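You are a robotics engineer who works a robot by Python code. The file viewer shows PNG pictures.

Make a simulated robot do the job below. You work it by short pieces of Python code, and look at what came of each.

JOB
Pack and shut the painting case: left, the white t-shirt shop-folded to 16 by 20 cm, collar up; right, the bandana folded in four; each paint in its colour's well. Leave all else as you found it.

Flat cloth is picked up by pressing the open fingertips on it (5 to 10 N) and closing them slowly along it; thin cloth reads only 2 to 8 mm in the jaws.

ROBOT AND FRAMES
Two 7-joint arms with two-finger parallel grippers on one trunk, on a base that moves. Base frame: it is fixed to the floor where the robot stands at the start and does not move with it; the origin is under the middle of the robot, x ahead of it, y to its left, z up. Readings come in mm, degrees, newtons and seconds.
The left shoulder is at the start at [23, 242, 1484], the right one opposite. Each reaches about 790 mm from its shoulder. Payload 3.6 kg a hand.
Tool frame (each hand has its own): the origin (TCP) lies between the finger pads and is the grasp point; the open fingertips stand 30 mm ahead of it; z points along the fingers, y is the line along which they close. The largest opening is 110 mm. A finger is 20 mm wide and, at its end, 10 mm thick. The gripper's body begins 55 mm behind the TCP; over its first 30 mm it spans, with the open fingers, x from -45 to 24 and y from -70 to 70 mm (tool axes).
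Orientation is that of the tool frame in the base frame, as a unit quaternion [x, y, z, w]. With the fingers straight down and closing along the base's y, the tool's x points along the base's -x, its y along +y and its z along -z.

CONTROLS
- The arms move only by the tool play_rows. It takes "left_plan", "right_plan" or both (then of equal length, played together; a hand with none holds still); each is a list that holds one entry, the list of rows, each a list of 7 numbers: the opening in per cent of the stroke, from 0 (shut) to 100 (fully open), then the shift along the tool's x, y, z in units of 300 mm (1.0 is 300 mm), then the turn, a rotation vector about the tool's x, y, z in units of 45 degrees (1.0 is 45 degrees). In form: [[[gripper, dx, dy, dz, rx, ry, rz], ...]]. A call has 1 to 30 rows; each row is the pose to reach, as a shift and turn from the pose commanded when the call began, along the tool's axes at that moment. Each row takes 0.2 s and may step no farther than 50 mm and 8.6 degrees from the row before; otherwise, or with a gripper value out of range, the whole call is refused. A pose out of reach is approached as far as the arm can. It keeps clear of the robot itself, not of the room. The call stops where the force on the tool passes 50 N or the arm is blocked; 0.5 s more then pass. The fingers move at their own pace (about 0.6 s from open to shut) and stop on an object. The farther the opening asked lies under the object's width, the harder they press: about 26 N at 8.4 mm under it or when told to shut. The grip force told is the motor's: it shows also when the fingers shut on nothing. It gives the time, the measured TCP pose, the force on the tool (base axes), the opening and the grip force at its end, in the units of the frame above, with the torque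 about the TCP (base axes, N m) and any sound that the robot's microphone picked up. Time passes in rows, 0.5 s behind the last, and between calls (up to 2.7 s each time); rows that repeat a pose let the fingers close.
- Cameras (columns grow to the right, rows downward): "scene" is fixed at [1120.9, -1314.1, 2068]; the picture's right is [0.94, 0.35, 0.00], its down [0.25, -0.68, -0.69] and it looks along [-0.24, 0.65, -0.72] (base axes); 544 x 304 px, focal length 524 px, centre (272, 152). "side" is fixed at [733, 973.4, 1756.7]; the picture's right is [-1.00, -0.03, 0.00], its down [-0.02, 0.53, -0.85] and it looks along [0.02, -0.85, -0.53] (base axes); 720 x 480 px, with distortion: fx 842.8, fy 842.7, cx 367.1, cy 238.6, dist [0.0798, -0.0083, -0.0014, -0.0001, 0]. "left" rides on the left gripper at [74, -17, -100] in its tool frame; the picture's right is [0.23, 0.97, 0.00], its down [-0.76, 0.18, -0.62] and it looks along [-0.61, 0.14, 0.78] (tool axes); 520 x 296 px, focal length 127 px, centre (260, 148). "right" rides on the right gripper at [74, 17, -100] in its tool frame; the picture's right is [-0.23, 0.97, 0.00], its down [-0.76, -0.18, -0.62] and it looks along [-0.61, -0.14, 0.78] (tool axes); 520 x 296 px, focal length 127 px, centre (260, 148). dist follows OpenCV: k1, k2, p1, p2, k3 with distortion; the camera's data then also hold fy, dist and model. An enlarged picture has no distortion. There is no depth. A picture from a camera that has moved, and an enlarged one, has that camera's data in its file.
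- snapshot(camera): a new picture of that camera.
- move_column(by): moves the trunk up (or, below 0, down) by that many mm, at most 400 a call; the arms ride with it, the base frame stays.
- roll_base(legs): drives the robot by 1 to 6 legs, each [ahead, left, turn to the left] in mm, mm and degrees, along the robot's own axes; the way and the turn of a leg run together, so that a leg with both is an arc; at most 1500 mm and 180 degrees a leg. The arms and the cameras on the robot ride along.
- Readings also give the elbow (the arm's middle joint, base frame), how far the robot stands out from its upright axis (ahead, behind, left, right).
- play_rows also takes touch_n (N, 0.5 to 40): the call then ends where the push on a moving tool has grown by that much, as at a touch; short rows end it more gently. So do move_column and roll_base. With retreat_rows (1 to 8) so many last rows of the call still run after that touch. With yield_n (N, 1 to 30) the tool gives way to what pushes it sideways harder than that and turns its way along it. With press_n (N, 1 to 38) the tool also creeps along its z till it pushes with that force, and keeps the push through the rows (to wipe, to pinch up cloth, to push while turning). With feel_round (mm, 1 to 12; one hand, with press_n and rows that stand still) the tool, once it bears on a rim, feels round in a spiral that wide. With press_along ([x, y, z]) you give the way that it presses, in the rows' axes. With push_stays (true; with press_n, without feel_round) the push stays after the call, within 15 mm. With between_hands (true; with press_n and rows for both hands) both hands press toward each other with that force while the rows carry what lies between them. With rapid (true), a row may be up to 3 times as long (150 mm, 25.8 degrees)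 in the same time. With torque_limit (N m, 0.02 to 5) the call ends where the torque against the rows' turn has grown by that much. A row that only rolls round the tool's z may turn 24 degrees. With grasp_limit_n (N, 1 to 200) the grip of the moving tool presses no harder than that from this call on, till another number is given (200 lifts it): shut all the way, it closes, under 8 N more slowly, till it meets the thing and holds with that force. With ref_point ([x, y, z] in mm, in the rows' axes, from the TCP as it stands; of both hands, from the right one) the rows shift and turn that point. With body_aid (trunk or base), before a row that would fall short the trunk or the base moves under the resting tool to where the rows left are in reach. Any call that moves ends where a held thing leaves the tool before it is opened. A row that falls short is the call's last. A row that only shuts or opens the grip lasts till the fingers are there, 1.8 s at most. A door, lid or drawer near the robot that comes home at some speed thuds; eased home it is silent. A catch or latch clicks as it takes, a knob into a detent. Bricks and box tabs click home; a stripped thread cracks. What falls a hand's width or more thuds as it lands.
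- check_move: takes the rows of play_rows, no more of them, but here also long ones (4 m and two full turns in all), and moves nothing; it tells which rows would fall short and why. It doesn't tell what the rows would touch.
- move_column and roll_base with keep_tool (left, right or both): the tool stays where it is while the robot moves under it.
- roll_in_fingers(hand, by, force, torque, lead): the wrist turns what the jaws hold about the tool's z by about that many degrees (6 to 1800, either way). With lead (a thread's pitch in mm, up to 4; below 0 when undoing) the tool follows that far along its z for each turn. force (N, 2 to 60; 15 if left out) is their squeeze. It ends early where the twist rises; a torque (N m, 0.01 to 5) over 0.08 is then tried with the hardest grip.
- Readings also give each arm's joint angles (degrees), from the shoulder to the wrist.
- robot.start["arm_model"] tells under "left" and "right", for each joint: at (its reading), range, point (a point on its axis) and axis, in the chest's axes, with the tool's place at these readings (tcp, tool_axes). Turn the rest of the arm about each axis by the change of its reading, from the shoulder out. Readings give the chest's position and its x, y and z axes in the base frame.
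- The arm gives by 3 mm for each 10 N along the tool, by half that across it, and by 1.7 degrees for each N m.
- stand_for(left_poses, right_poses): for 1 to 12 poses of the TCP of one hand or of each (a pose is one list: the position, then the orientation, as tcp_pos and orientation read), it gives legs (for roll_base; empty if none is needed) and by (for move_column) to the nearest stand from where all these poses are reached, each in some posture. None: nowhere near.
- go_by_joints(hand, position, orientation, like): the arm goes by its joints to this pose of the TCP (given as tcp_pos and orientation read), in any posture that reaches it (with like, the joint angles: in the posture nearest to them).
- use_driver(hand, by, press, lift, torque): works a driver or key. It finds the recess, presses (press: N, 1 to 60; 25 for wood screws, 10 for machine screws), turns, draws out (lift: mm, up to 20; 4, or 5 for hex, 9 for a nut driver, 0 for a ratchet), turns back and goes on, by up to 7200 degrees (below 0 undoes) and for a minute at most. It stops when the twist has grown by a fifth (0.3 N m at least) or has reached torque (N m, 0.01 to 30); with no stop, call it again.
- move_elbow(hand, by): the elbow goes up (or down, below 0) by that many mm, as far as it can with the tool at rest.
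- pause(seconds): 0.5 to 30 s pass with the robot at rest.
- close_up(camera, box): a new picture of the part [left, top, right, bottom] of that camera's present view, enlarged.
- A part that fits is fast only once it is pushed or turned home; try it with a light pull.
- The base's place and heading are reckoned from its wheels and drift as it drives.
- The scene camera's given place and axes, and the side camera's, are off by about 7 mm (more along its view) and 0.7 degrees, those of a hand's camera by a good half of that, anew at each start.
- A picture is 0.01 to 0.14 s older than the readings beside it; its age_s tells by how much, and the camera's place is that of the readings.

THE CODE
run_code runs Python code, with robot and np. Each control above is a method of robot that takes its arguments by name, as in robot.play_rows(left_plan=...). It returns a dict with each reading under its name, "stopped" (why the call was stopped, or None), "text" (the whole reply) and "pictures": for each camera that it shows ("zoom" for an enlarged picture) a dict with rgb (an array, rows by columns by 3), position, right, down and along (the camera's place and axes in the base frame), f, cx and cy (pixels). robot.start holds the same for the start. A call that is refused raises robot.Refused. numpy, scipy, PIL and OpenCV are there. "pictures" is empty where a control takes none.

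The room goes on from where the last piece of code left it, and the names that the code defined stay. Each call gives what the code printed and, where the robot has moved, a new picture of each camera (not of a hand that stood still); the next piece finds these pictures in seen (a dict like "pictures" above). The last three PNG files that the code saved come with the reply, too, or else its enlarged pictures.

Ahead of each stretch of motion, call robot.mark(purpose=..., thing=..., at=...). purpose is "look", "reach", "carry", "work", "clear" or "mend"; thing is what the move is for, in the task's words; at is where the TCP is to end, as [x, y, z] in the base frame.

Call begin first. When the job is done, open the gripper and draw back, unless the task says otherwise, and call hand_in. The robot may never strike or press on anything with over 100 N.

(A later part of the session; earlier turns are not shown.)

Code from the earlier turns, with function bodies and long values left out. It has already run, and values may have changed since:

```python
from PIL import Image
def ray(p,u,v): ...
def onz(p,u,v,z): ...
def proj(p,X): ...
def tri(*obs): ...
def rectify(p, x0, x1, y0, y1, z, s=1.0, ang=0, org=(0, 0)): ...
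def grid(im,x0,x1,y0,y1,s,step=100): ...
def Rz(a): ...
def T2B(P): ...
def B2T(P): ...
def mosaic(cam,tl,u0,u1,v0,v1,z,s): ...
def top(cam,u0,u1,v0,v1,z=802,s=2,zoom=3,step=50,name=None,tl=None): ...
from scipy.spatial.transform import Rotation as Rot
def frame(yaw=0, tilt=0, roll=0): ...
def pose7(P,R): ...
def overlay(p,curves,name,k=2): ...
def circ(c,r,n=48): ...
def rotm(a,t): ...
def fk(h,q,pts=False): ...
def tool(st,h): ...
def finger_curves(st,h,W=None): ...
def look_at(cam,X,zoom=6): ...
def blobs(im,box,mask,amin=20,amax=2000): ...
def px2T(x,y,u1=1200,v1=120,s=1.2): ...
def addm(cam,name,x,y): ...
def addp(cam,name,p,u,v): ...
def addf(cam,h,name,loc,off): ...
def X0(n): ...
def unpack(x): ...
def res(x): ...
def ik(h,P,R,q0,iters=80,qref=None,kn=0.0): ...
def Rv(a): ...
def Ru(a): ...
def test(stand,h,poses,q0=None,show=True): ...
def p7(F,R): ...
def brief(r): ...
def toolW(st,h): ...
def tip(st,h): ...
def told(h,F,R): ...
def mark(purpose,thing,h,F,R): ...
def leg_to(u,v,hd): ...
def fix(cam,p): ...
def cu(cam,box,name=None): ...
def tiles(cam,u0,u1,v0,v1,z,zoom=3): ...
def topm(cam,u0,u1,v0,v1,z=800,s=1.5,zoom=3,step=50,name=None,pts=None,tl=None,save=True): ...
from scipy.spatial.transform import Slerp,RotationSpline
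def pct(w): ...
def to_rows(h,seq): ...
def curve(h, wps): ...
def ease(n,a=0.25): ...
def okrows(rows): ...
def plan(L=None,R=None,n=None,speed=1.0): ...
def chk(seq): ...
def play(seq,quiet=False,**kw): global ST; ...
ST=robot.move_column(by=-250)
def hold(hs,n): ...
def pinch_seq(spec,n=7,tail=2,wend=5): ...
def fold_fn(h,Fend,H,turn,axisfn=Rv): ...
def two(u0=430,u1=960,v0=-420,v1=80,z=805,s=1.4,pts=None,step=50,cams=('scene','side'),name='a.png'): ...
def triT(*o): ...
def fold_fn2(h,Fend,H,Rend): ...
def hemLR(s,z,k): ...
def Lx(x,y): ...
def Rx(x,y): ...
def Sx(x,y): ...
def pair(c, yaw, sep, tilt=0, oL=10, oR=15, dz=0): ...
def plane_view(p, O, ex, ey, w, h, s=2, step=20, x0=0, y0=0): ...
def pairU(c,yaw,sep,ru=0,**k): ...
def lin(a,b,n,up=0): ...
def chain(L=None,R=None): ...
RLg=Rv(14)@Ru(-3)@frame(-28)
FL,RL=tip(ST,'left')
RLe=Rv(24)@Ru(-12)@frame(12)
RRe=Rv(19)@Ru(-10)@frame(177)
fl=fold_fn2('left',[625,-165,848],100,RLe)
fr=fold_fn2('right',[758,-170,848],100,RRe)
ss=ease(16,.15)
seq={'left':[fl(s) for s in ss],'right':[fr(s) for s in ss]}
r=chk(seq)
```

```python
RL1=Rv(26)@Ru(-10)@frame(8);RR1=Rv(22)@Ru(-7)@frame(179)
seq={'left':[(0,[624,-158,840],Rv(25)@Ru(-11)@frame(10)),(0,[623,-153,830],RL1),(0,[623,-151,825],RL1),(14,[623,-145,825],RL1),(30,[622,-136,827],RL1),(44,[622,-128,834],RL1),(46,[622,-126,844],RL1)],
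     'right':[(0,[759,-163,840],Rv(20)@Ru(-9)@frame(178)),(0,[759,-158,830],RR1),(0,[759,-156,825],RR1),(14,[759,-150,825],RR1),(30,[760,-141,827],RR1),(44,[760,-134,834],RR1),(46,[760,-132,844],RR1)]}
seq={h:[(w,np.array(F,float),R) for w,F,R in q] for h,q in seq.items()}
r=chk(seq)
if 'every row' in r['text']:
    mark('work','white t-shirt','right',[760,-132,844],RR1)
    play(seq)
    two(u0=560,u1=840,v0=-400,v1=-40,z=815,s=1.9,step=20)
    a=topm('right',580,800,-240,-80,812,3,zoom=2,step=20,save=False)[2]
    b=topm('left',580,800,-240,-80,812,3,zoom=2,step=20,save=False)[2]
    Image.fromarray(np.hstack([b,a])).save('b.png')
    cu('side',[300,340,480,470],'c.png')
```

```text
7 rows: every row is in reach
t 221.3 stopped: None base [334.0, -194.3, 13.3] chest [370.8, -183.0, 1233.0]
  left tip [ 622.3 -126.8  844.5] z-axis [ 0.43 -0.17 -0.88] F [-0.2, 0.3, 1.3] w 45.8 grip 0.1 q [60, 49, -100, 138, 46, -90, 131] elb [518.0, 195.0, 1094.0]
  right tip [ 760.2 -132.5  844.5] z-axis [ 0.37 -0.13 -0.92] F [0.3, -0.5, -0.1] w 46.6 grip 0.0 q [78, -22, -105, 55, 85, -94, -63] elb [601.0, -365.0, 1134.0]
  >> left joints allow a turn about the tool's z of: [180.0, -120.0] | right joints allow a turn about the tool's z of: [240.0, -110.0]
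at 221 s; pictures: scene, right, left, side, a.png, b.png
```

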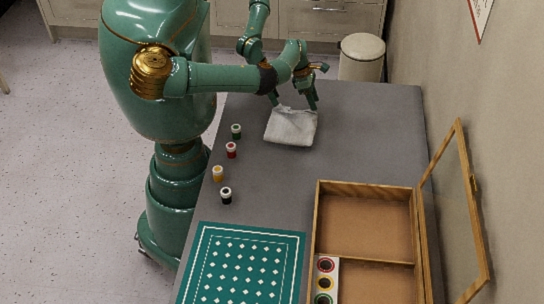

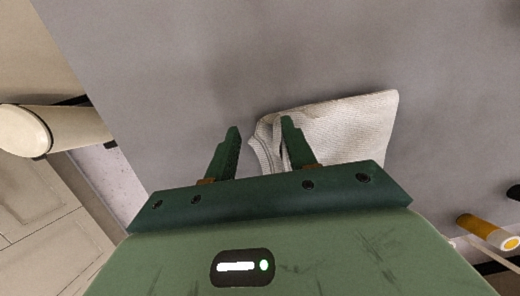

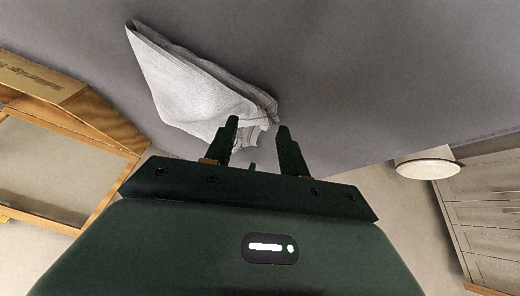

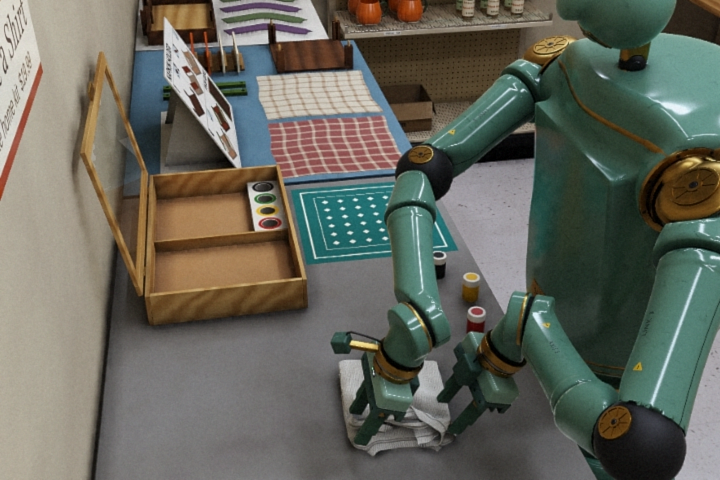

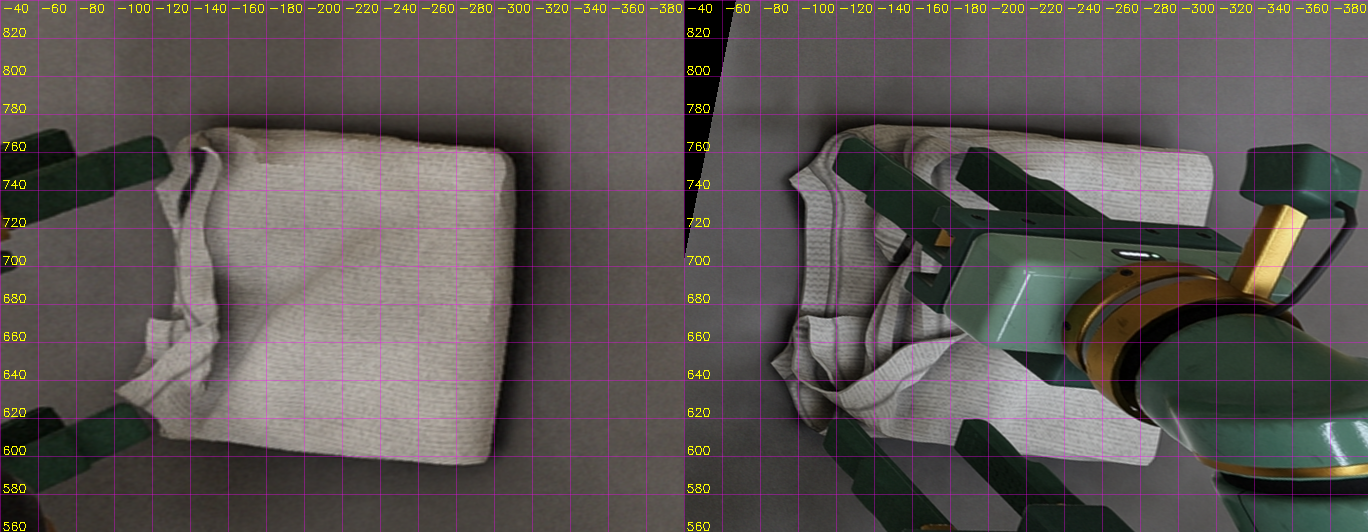

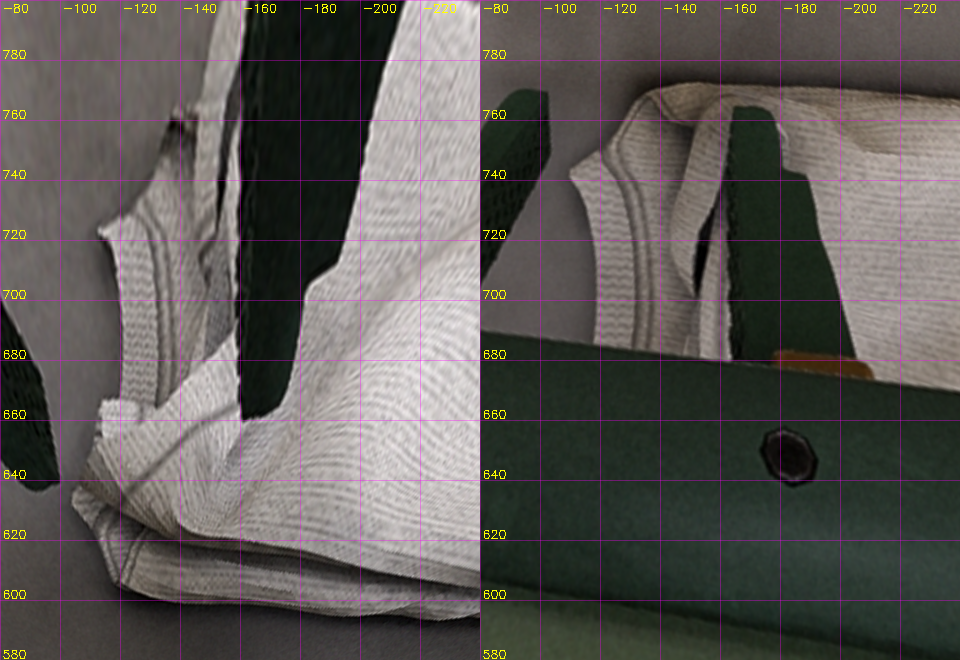

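```python
pr=cu('right',[215,85,335,175]);pl=cu('left',[195,85,315,165]);pq=cu('scene',[255,92,330,152])
```

```text
at 221 s; pictures: 736_zoom.png, 737_zoom.png, 738_zoom.png
```

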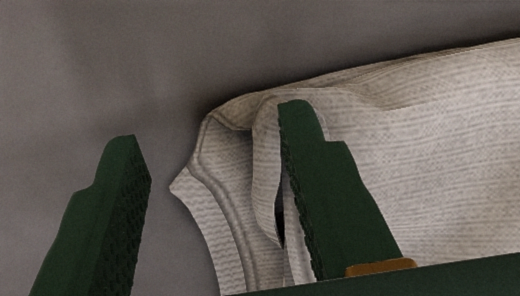

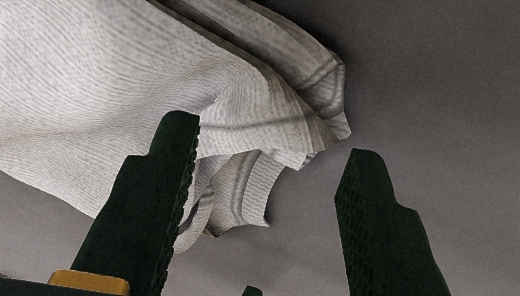

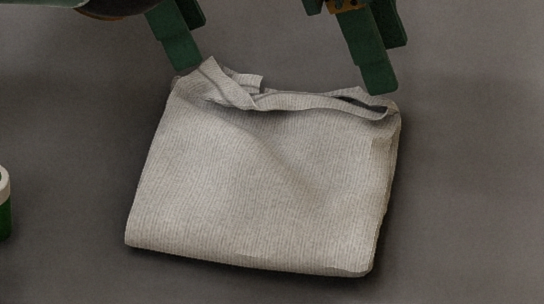

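```python
ps=cu('side',[330,375,465,465])
```

```text
at 221 s; pictures: 739_zoom.png
```

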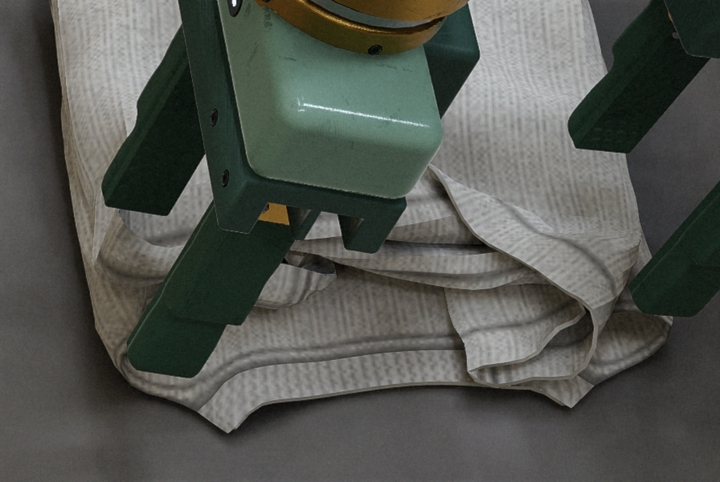

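```python
RLg=Rv(25)@Ru(-7)@frame(10);RRg=Rv(21)@Ru(-10)@frame(180)
seq=plan(L=[(46,[621,-126,836],RLg),(46,[621,-126,814],RLg)],R=[(44,[762,-150,840],RRg),(44,[762,-152,815],RRg)],n=5)
r=chk(seq)
r2=chain(L=[(46,[621,-126,807],RLg),(0,[624,-146,807],RLg)],R=[(44,[762,-152,807],RRg),(0,[762,-171,807],RRg)])
if 'every row' in r['text'] and 'every row' in r2['text']:
    mark('reach','white t-shirt','right',[762,-152,809],RRg)
    play(seq,quiet=True)
    play(hold(['left','right'],6),press_n=8)
    pr=cu('right',[200,85,330,175]);pl=cu('left',[195,85,325,175]);ps=cu('side',[330,375,465,465])
```

```text
5 rows: every row is in reach
2 rows: every row is in reach
t 224.3 stopped: None base [334.0, -194.3, 13.3] chest [369.7, -183.3, 1234.0]
  left tip [ 623.  -126.2  808.3] z-axis [ 0.42 -0.12 -0.9 ] F [-0.3, 0.2, 1.5] w 45.8 grip 0.1 q [58, 45, -102, 131, 44, -90, 134] elb [522.0, 180.0, 1078.0]
  right tip [ 764.1 -152.5  809.9] z-axis [ 0.36 -0.17 -0.92] F [-0.4, -0.6, 9.0] w 43.3 grip 0.0 q [74, -22, -108, 50, 84, -91, -68] elb [593.0, -364.0, 1119.0]
  >> left joints allow a turn about the tool's z of: [180.0, -120.0] | right joints allow a turn about the tool's z of: [240.0, -100.0]
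at 224 s; pictures: scene, right, left, side, 744_zoom.png, 745_zoom.png, 746_zoom.png
```

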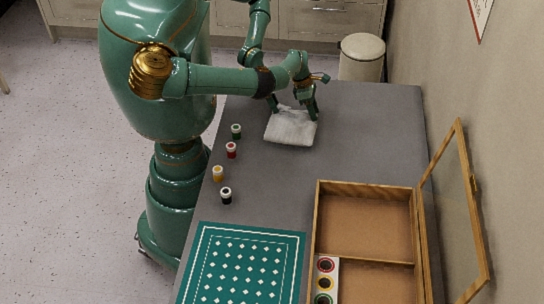

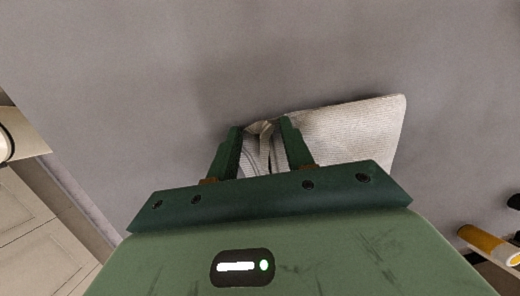

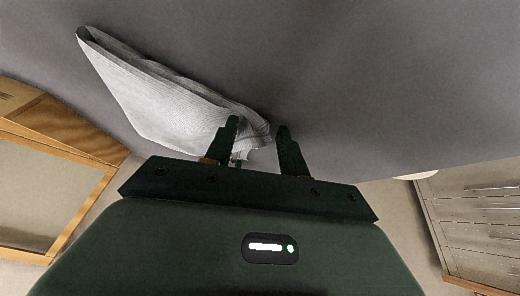

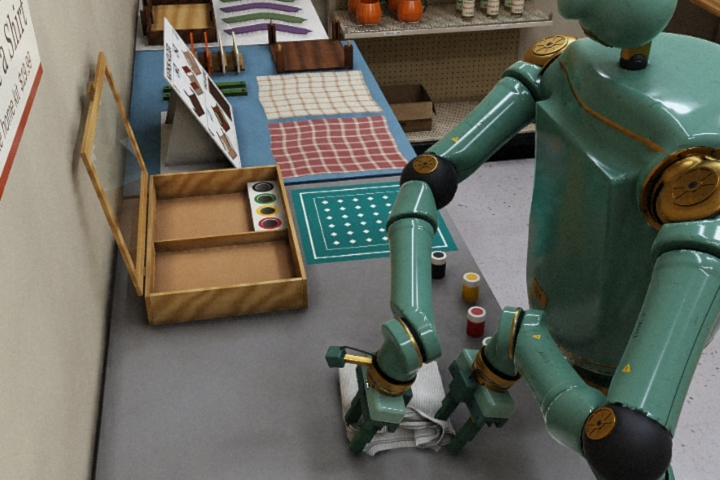

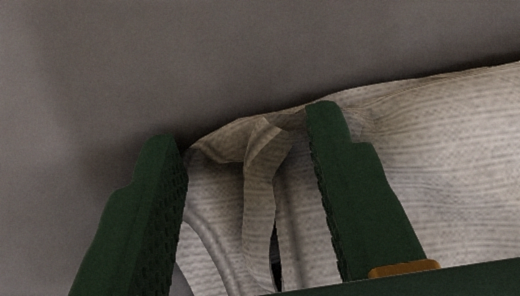

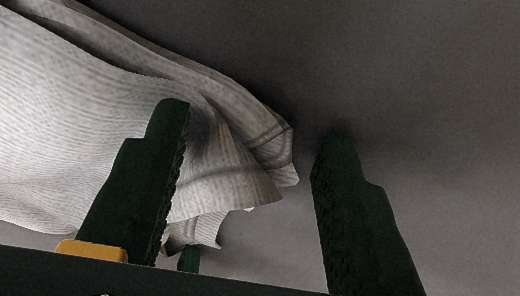

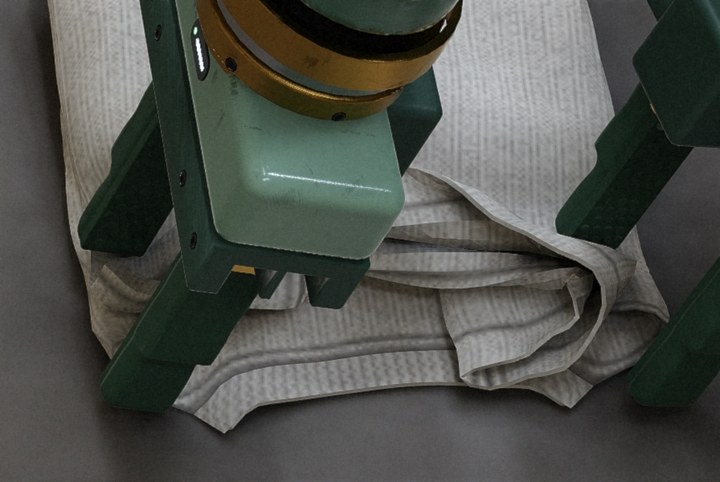

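```python
ps_=pinch_seq({'left':[.17,-.985,0],'right':[0,-1,0]},n=8,tail=2,wend=8)
hd=hold(['left','right'],2)
seq={h:hd[h]+ps_[h] for h in ps_}
mark('work','white t-shirt','right',[764,-170,809],RRg)
play(seq,press_n=8)
pr=cu('right',[200,85,330,175]);pl=cu('left',[195,85,325,175]);ps=cu('side',[330,375,465,465])
```

```text
t 231.8 stopped: None base [334.0, -194.3, 13.3] chest [369.5, -183.1, 1234.0]
  left tip [ 628.7 -145.8  806.2] z-axis [ 0.42 -0.12 -0.9 ] F [-1.0, 1.5, 9.6] w 7.5 grip 7.9 q [57, 41, -101, 129, 45, -93, 135] elb [531.0, 163.0, 1068.0]
  right tip [ 763.9 -169.4  809.6] z-axis [ 0.36 -0.17 -0.92] F [-0.2, 1.8, 7.2] w 7.3 grip 8.0 q [75, -18, -108, 56, 83, -92, -65] elb [604.0, -384.0, 1120.0]
  >> left joints allow a turn about the tool's z of: [180.0, -110.0] | right joints allow a turn about the tool's z of: [240.0, -100.0]
at 232 s; pictures: scene, right, left, side, 749_zoom.png, 750_zoom.png, 751_zoom.png
```

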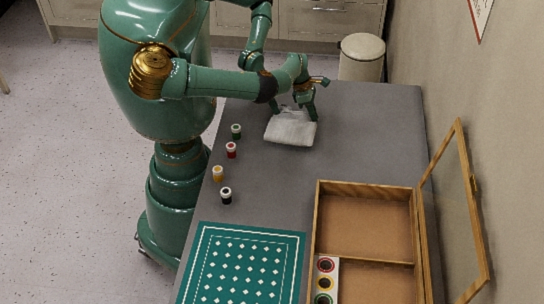

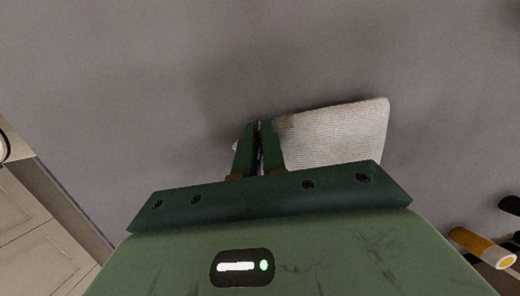

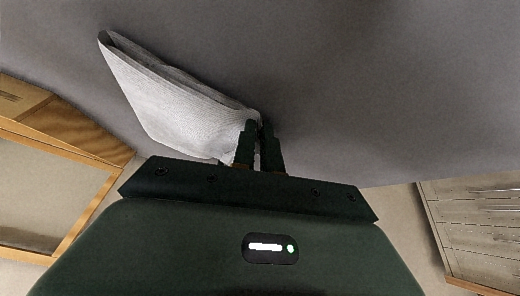

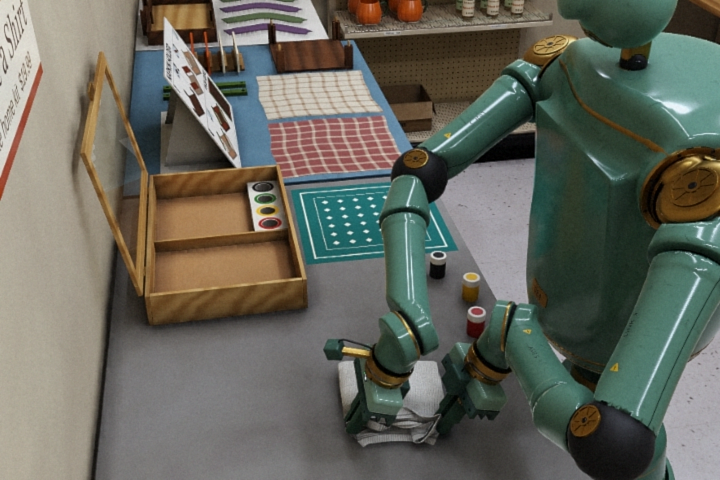

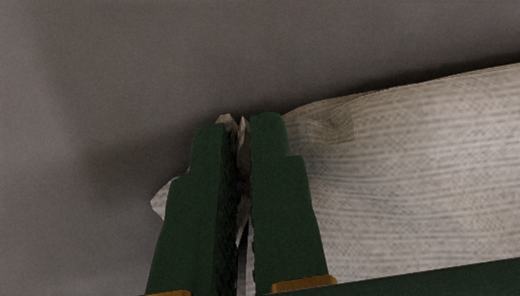

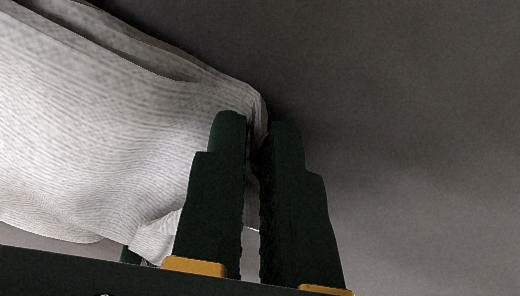

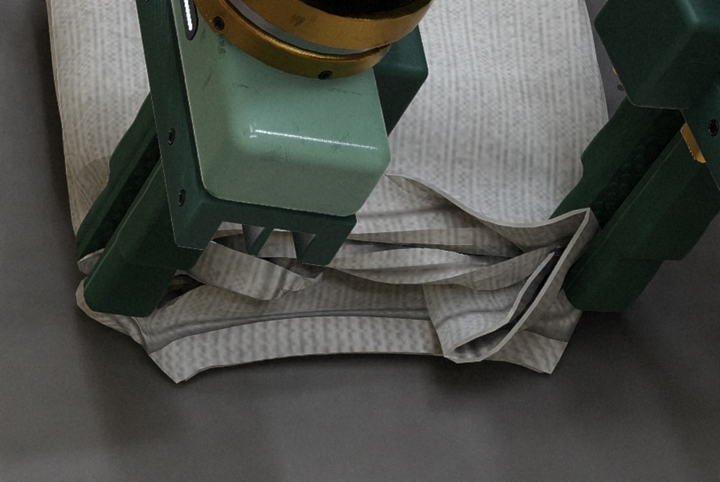

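```python
FL,RL=tip(ST,'left');FR,RR=tip(ST,'right')
seq=plan(L=[(0,FL+[-2,-14,70],RL)],R=[(0,FR+[-1,-8,68],RR)],n=6)
r=chk(seq)
if 'every row' in r['text']:
    mark('carry','white t-shirt','right',FR+[-1,-8,68],RR)
    play(seq)
    pr=cu('right',[180,60,420,200]);pl=cu('left',[100,40,340,190]);ps=cu('side',[320,345,470,455])
```

```text
6 rows: every row is in reach
t 236.2 stopped: None base [334.0, -194.3, 13.3] chest [370.4, -182.8, 1233.9]
  left tip [ 627.4 -159.9  873.4] z-axis [ 0.42 -0.12 -0.9 ] F [-0.3, 0.3, 1.0] w 7.3 grip 6.8 q [63, 39, -96, 137, 61, -107, 142] elb [554.0, 154.0, 1088.0]
  right tip [ 764.7 -178.9  873.7] z-axis [ 0.35 -0.17 -0.92] F [0.2, -0.4, -0.3] w 5.7 grip 3.9 q [83, -13, -104, 69, 91, -101, -59] elb [626.0, -409.0, 1158.0]
  >> left joints allow a turn about the tool's z of: [180.0, -100.0] | right joints allow a turn about the tool's z of: [230.0, -110.0]
at 236 s; pictures: scene, right, left, side, 755_zoom.png, 756_zoom.png, 757_zoom.png
```

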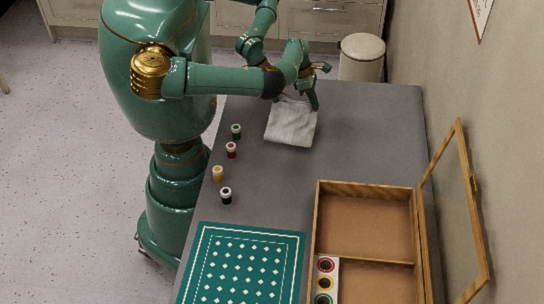

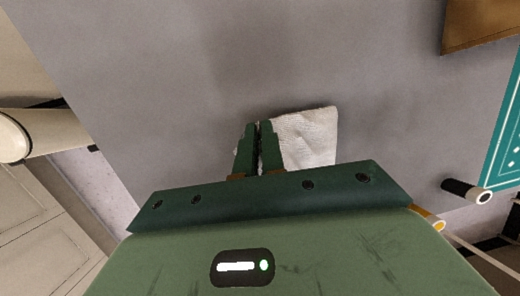

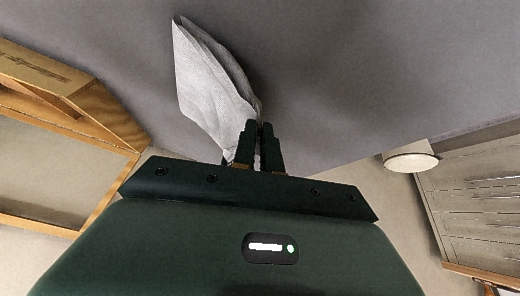

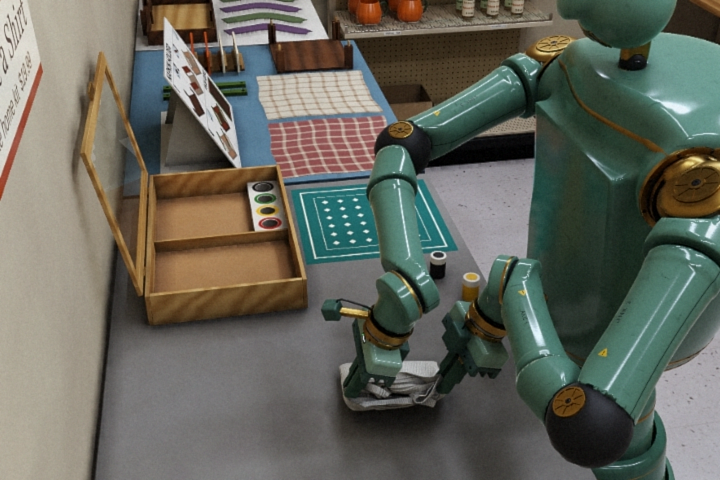

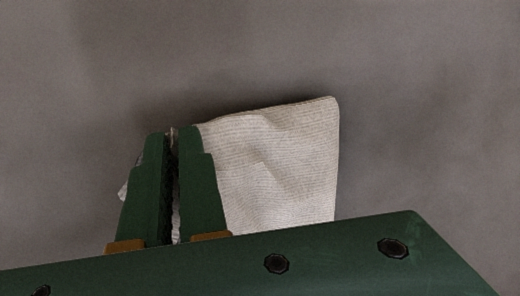

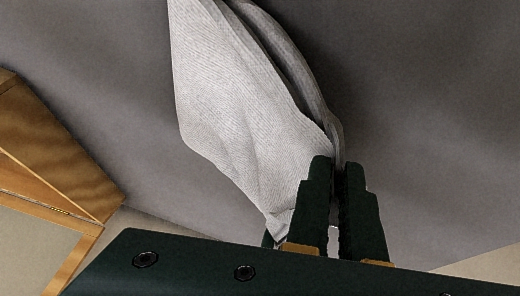

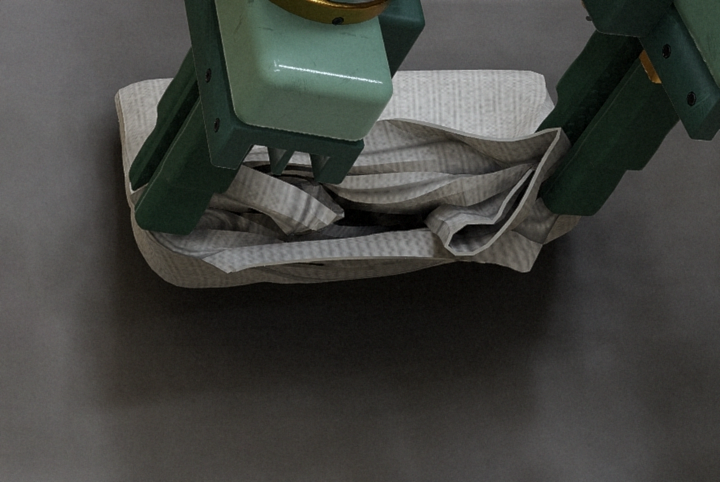

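```python
FL,RL=tip(ST,'left');FR,RR=tip(ST,'right')
M0=(FL+FR)/2;d0=FR-FL;sep=np.linalg.norm(d0[:2]);th0=np.degrees(np.arctan2(d0[1],d0[0]));print(M0,sep,th0)
RLf=Rv(40)@Ru(-16)@frame(-90);RRf=Rv(40)@Ru(-4)@frame(90)
def liftyaw(s):
    a=np.clip(s/.55,0,1);a=1-(1-a)**1.6          # lift first
    b=np.clip((s-.22)/.78,0,1);b=b*b*(3-2*b)*.5+b*.5  # then turn
    M=np.array([M0[0]+(790-M0[0])*b,M0[1]+(-270-M0[1])*min(1,s/.5),M0[2]+(1035-M0[2])*a+45*b])
    th=np.radians(th0+(-90-th0)*b);d=np.array([np.cos(th),np.sin(th),0])*sep/2
    return (0,M-d,Slerp([0,1],Rot.from_matrix([RL,RLf]))(b).as_matrix()),(0,M+d,Slerp([0,1],Rot.from_matrix([RR,RRf]))(b).as_matrix())
q=[liftyaw(min(1,s)) for s in ease(22,.12)];seq={'left':[x[0] for x in q],'right':[x[1] for x in q]}
print([okrows(to_rows(h,q)) for h,q in seq.items()])
r=chk(seq)
```

```text
[ 696.06067789 -169.38197871  873.56836518] 138.56824116574978 -7.906120980805354
[np.False_, np.True_]
22 rows: every row is in reach
at 238 s; pictures: scene, side
```

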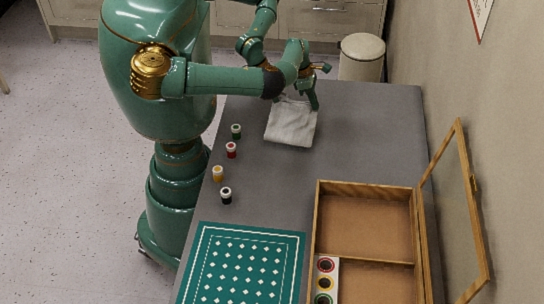

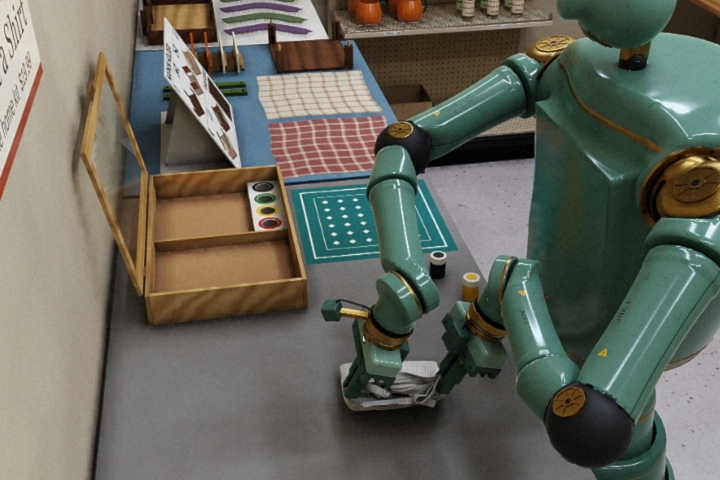

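```python
for n in range(23,31):
    q=[liftyaw(min(1,s)) for s in ease(n,.12)];seq={'left':[x[0] for x in q],'right':[x[1] for x in q]}
    if all(okrows(to_rows(h,q_)) for h,q_ in seq.items()): break
r=chk(seq)
if 'every row' in r['text']:
    mark('carry','white t-shirt','right',seq['right'][-1][1],RRf)
    play(seq)
    ps=cu('side',[200,130,440,400]);pq=cu('scene',[230,30,400,190])
```

```text
23 rows: every row is in reach
t 243.2 stopped: None base [334.0, -194.3, 13.3] chest [370.7, -182.9, 1233.4]
  left tip [ 790.5 -200.  1080.4] z-axis [ 0.62 -0.28 -0.74] F [-0.6, 0.1, 1.9] w 6.6 grip 5.7 q [75, 33, -64, 124, 80, -106, 17] elb [600.0, 127.0, 1143.0]
  right tip [ 789.5 -339.2 1080.4] z-axis [ 0.64 -0.07 -0.76] F [0.3, -0.1, -0.4] w 5.5 grip 3.3 q [112, 23, -102, 118, 93, -105, 42] elb [627.0, -601.0, 1305.0]
  >> left joints allow a turn about the tool's z of: [190.0, -160.0] | right joints allow a turn about the tool's z of: [130.0, -210.0]
at 243 s; pictures: scene, right, left, side, 763_zoom.png, 764_zoom.png
```

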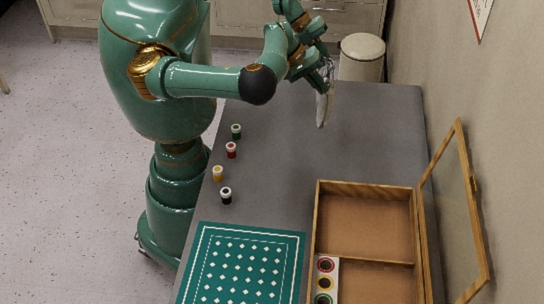

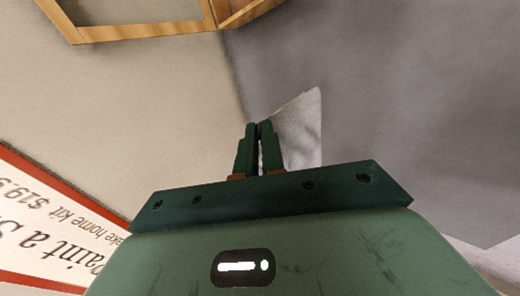

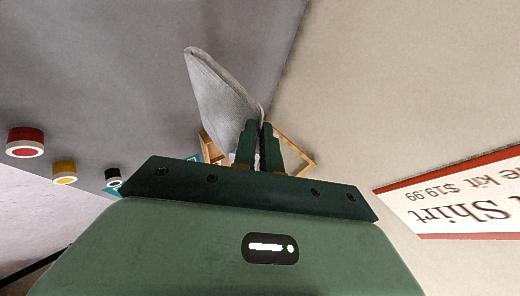

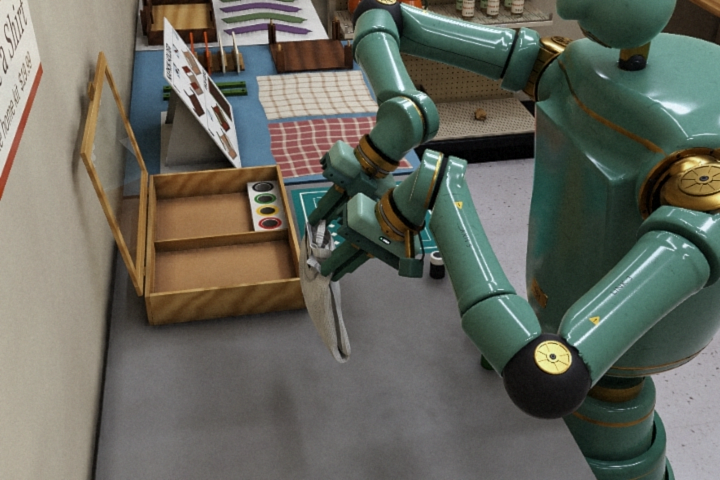

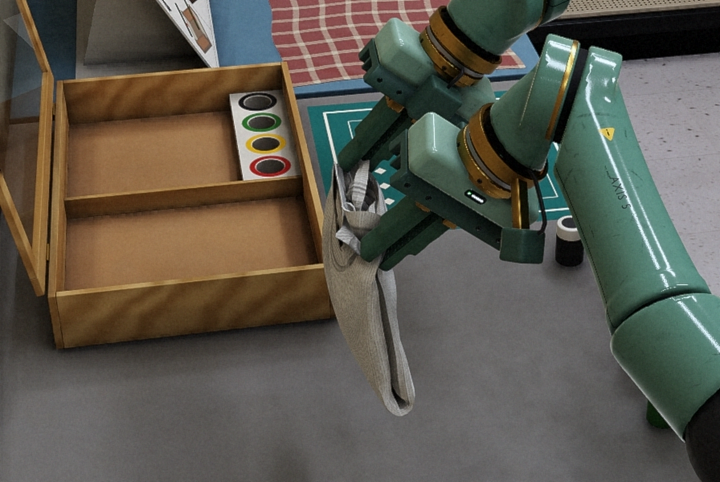

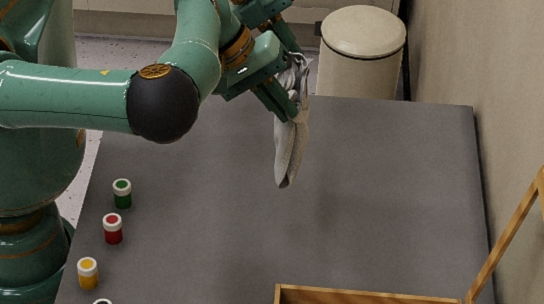

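```python
pl=cu('left',[0,0,520,296]);pr=cu('right',[0,0,520,296])
print(triT((fix('side',ps),400,415),(fix('left',pl),188,47)))
print(triT((fix('scene',pq),283,187),(fix('right',pr),319,87)))
print(leg_to(280,-617,0))
```

```text
(array([ 773.4, -181.5,  927.3]), [1.4, 1.4])
(array([ 782.9, -341.9,  929.4]), [3.7, 3.7])
[-1.8430795718987842, -353.57473279858493, 0.0]
at 245 s; pictures: 766_zoom.png, 767_zoom.png
```

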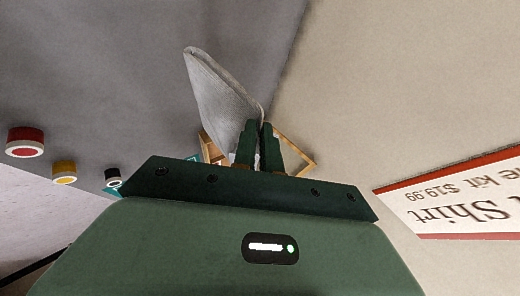

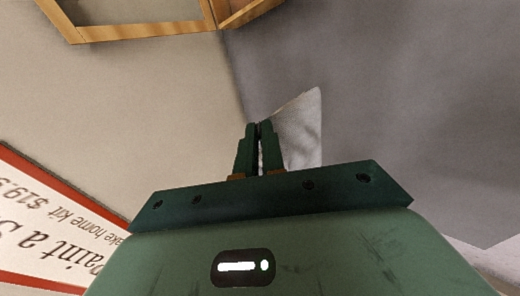

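```python
leg=leg_to(280,-617,0)
robot.mark(purpose='carry',thing='white t-shirt',at=[float(x) for x in T2B([770,-690,1103]).round()])
ST=robot.roll_base(legs=[leg]);brief(ST)
a=topm('left',760,1100,-760,-470,867,1.8,zoom=2,step=20,save=False)[2]
b=topm('right',760,1100,-760,-470,867,1.8,zoom=2,step=20,save=False)[2]
Image.fromarray(np.hstack([a,b])).save('b.png')
ps=cu('side',[100,80,400,340],'c.png')
```

```text
t 248.0 stopped: None base [410.0, -538.7, 13.3] chest [447.7, -527.2, 1233.2]
  left tip [ 785.7 -551.2 1080.1] z-axis [ 0.62 -0.28 -0.74] F [-0.5, 0.4, 1.6] w 6.6 grip 5.1 q [75, 33, -64, 124, 80, -106, 17] elb [594.0, -226.0, 1143.0]
  right tip [ 785.1 -690.1 1080.2] z-axis [ 0.64 -0.07 -0.76] F [0.4, 0.3, -0.3] w 5.5 grip 3.8 q [112, 23, -102, 118, 93, -105, 42] elb [623.0, -954.0, 1305.0]
at 248 s; pictures: scene, right, left, side, b.png
```

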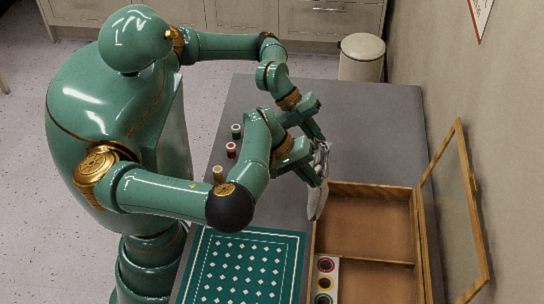

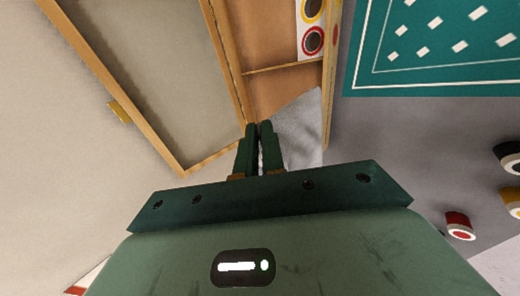

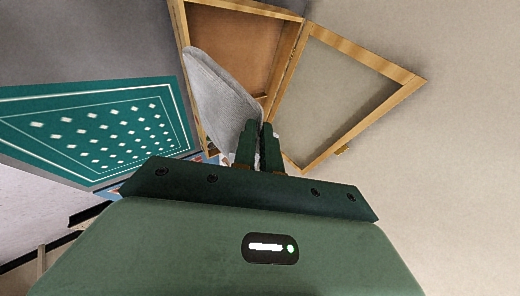

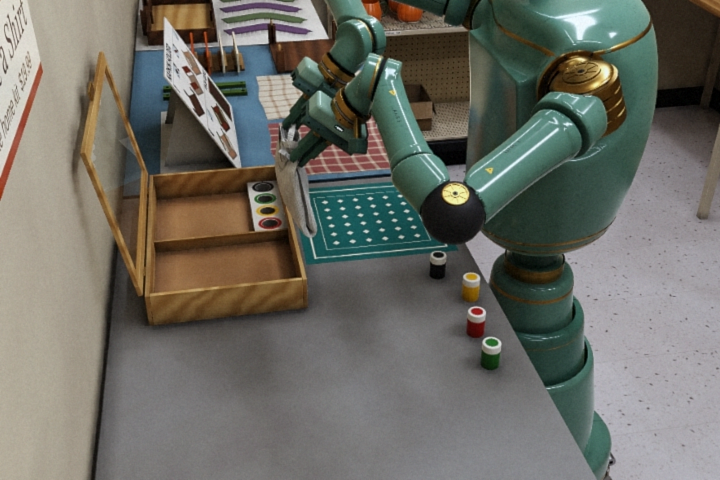

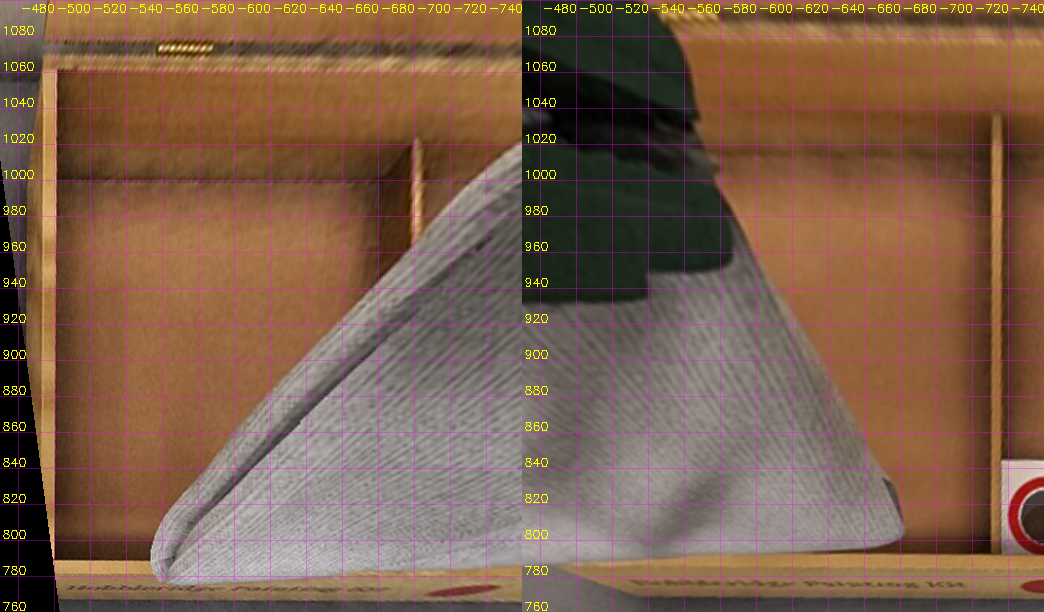

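```python
def lr(u,z,t,al=-14,ar=-3,vm=-622,sep=139,w=0):
    return (w,[u,vm+sep/2,z],Rv(t)@Ru(al)@frame(-90)),(w,[u,vm-sep/2,z],Rv(t)@Ru(ar)@frame(90))
way=[lr(900,1062,44),lr(1000,1020,47),lr(1036,978,47),lr(1022,952,44),lr(985,927,38),lr(942,890,30),lr(902,855,21,-12),lr(882,838,16,-12)]
seq=plan(L=[w[0] for w in way],R=[w[1] for w in way],n=24)
r=chk(seq)
for x in seq['left']: print(x[1].round(),end=' ')
```

```text
24 rows: every row is in reach
[ 791. -551. 1080.] [ 801. -551. 1079.] [ 814. -552. 1078.] [ 832. -552. 1076.] [ 854. -552. 1072.] [ 879. -552. 1067.] [ 903. -552. 1061.] [ 928. -552. 1054.] [ 953. -552. 1045.] [ 977. -552. 1034.] [ 998. -552. 1022.] [1019. -552. 1005.] [1035. -552.  984.] [1029. -552.  962.] [1012. -552.  943.] [ 989. -552.  930.] [ 969. -552.  914.] [ 950. -552.  897.] [ 931. -552.  881.] [ 914. -552.  866.] [ 901. -552.  855.] [ 892. -552.  846.] [ 885. -552.  841.] [ 882. -552.  838.]
at 248 s; pictures: scene, side
```

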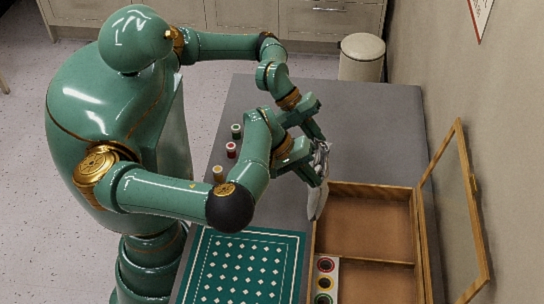

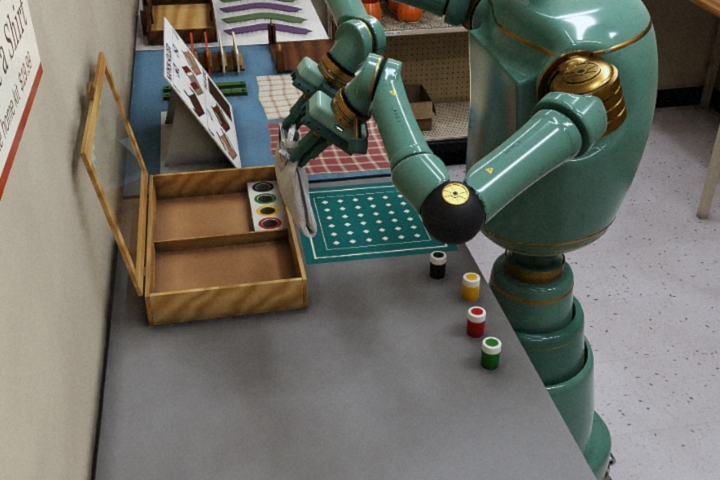

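```python
way=[lr(900,1064,44),lr(1005,1026,48),lr(1048,984,49),lr(1027,957,46),lr(985,932,39),lr(942,895,30),lr(905,858,21,-12),lr(884,840,16,-12)]
seq=plan(L=[w[0] for w in way],R=[w[1] for w in way],n=24)
r=chk(seq)
if 'every row' in r['text']:
    mark('carry','white t-shirt','right',way[-1][1][1],way[-1][1][2])
    play(seq)
    a=topm('left',770,1090,-750,-480,820,1.9,zoom=2,step=20,save=False)[2]
    b=topm('right',770,1090,-750,-480,820,1.9,zoom=2,step=20,save=False)[2]
    Image.fromarray(np.hstack([a,b])).save('b.png')
    ps=cu('side',[130,180,330,330]);pq=cu('scene',[300,165,440,275])
```

```text
24 rows: every row is in reach
t 253.6 stopped: None base [410.0, -538.8, 13.3] chest [448.2, -528.6, 1232.8]
  left tip [ 884.3 -553.3  839.7] z-axis [ 0.27 -0.21 -0.94] F [-0.3, -0.2, 1.4] w 6.6 grip 4.9 q [63, 14, -65, 66, 75, -82, -24] elb [597.0, -325.0, 1070.0]
  right tip [ 883.5 -692.2  839.4] z-axis [ 0.27 -0.05 -0.96] F [0.5, 0.0, 0.0] w 5.5 grip 4.1 q [80, 9, -98, 60, 88, -80, -8] elb [634.0, -878.0, 1141.0]
  >> left joints allow a turn about the tool's z of: [150.0, -200.0] | right joints allow a turn about the tool's z of: [180.0, -160.0]
at 254 s; pictures: scene, right, left, side, b.png
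```

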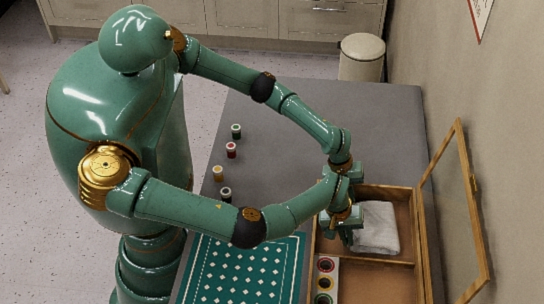

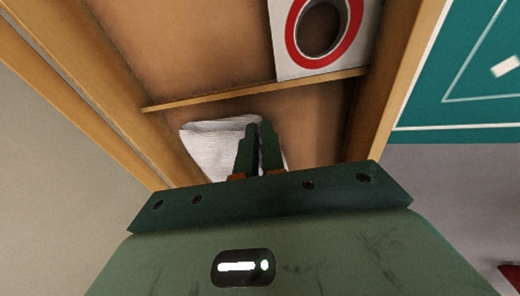

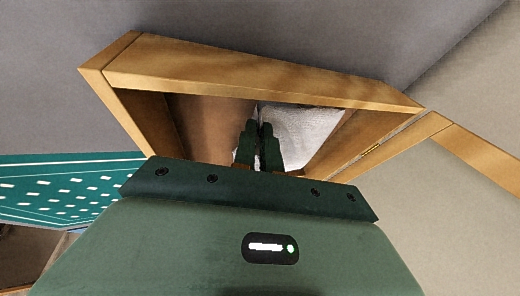

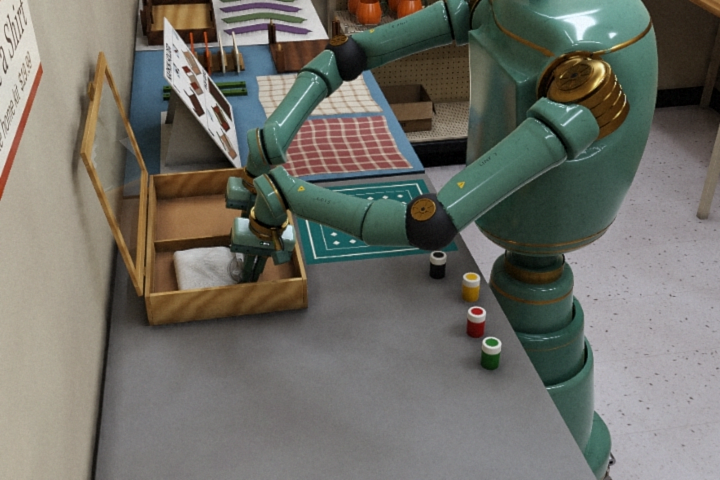

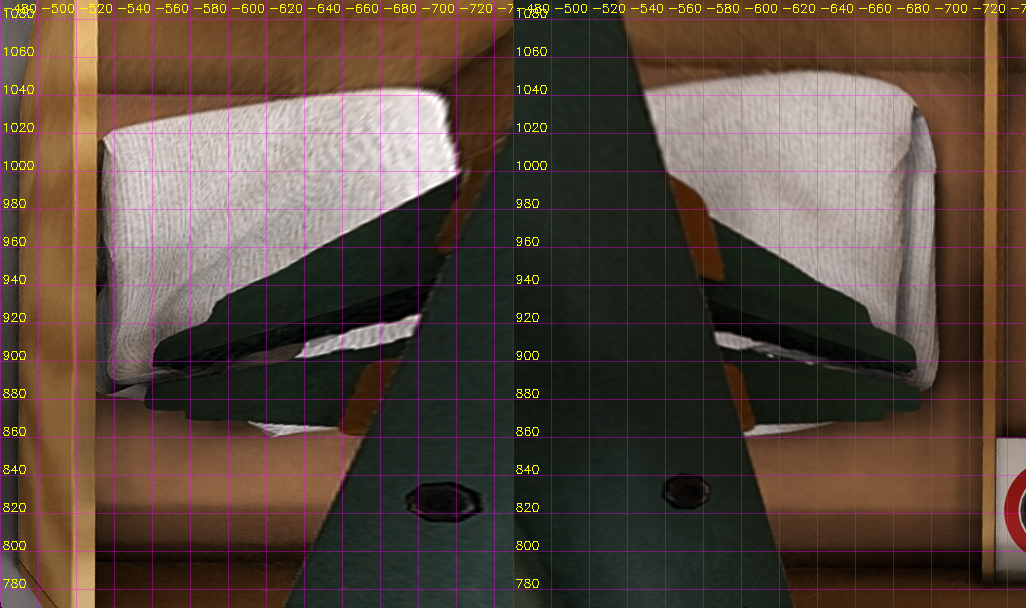

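```python
ps=cu('side',[160,205,310,305]);pq=cu('scene',[310,180,420,270])
```

```text
at 257 s; pictures: 789_zoom.png, 790_zoom.png
```

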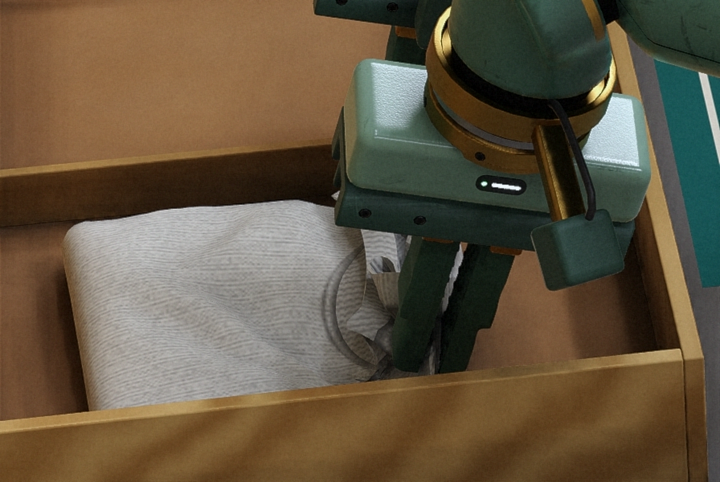

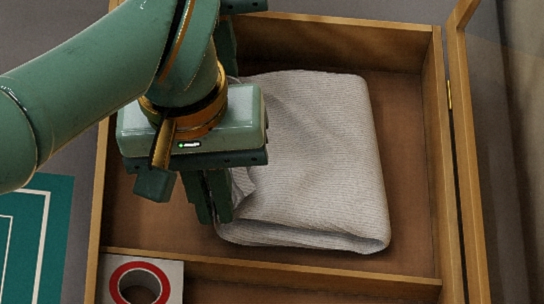

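```python
rows=[lr(880,834,16,-12),lr(876,828,15,-12),lr(872,827,15,-12,w=14),lr(864,829,14,-12,w=28),lr(853,836,13,-12,w=32),lr(843,847,12,-12,w=32),lr(838,866,12,-12,w=32),lr(834,895,14,-13,-1,sep=146,w=32),lr(828,925,16,-14,2,sep=160,w=32),lr(822,945,18,-15,4,sep=176,w=32),lr(820,952,19,-15,5,sep=182,w=32)]
seq={'left':[(r_[0][0],np.array(r_[0][1],float),r_[0][2]) for r_ in rows],'right':[(r_[1][0],np.array(r_[1][1],float),r_[1][2]) for r_ in rows]}
r=chk(seq)
if 'every row' in r['text']:
    mark('clear','white t-shirt','right',rows[-1][1][1],rows[-1][1][2])
    play(seq)
    a=topm('left',770,1090,-750,-480,825,1.9,zoom=2,step=20,save=False)[2]
    b=topm('right',770,1090,-750,-480,825,1.9,zoom=2,step=20,save=False)[2]
    ps=cu('side',[160,205,310,305],'c.png');pq=cu('scene',[310,180,420,270],'d.png')
    Image.fromarray(np.hstack([a,b])).save('b.png')
    Image.fromarray(ps['rgb']).save('c.png');Image.fromarray(pq['rgb']).save('d.png')
```

```text
11 rows: every row is in reach
t 262.4 stopped: None base [410.0, -538.8, 13.3] chest [447.9, -528.7, 1233.4]
  left tip [ 819.8 -530.6  952.1] z-axis [ 0.31 -0.26 -0.91] F [-0.4, 0.0, 1.0] w 31.7 grip 0.0 q [66, 30, -64, 100, 87, -97, -2] elb [585.0, -241.0, 1102.0]
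  right tip [ 819.8 -713.3  952.8] z-axis [ 0.33  0.09 -0.94] F [0.4, -0.3, -0.1] w 32.1 grip 0.1 q [91, 29, -95, 99, 92, -86, 8] elb [619.0, -986.0, 1201.0]
  >> left joints allow a turn about the tool's z of: [170.0, -170.0] | right joints allow a turn about the tool's z of: [160.0, -180.0]
at 262 s; pictures: scene, right, left, side, b.png, c.png, d.png
```

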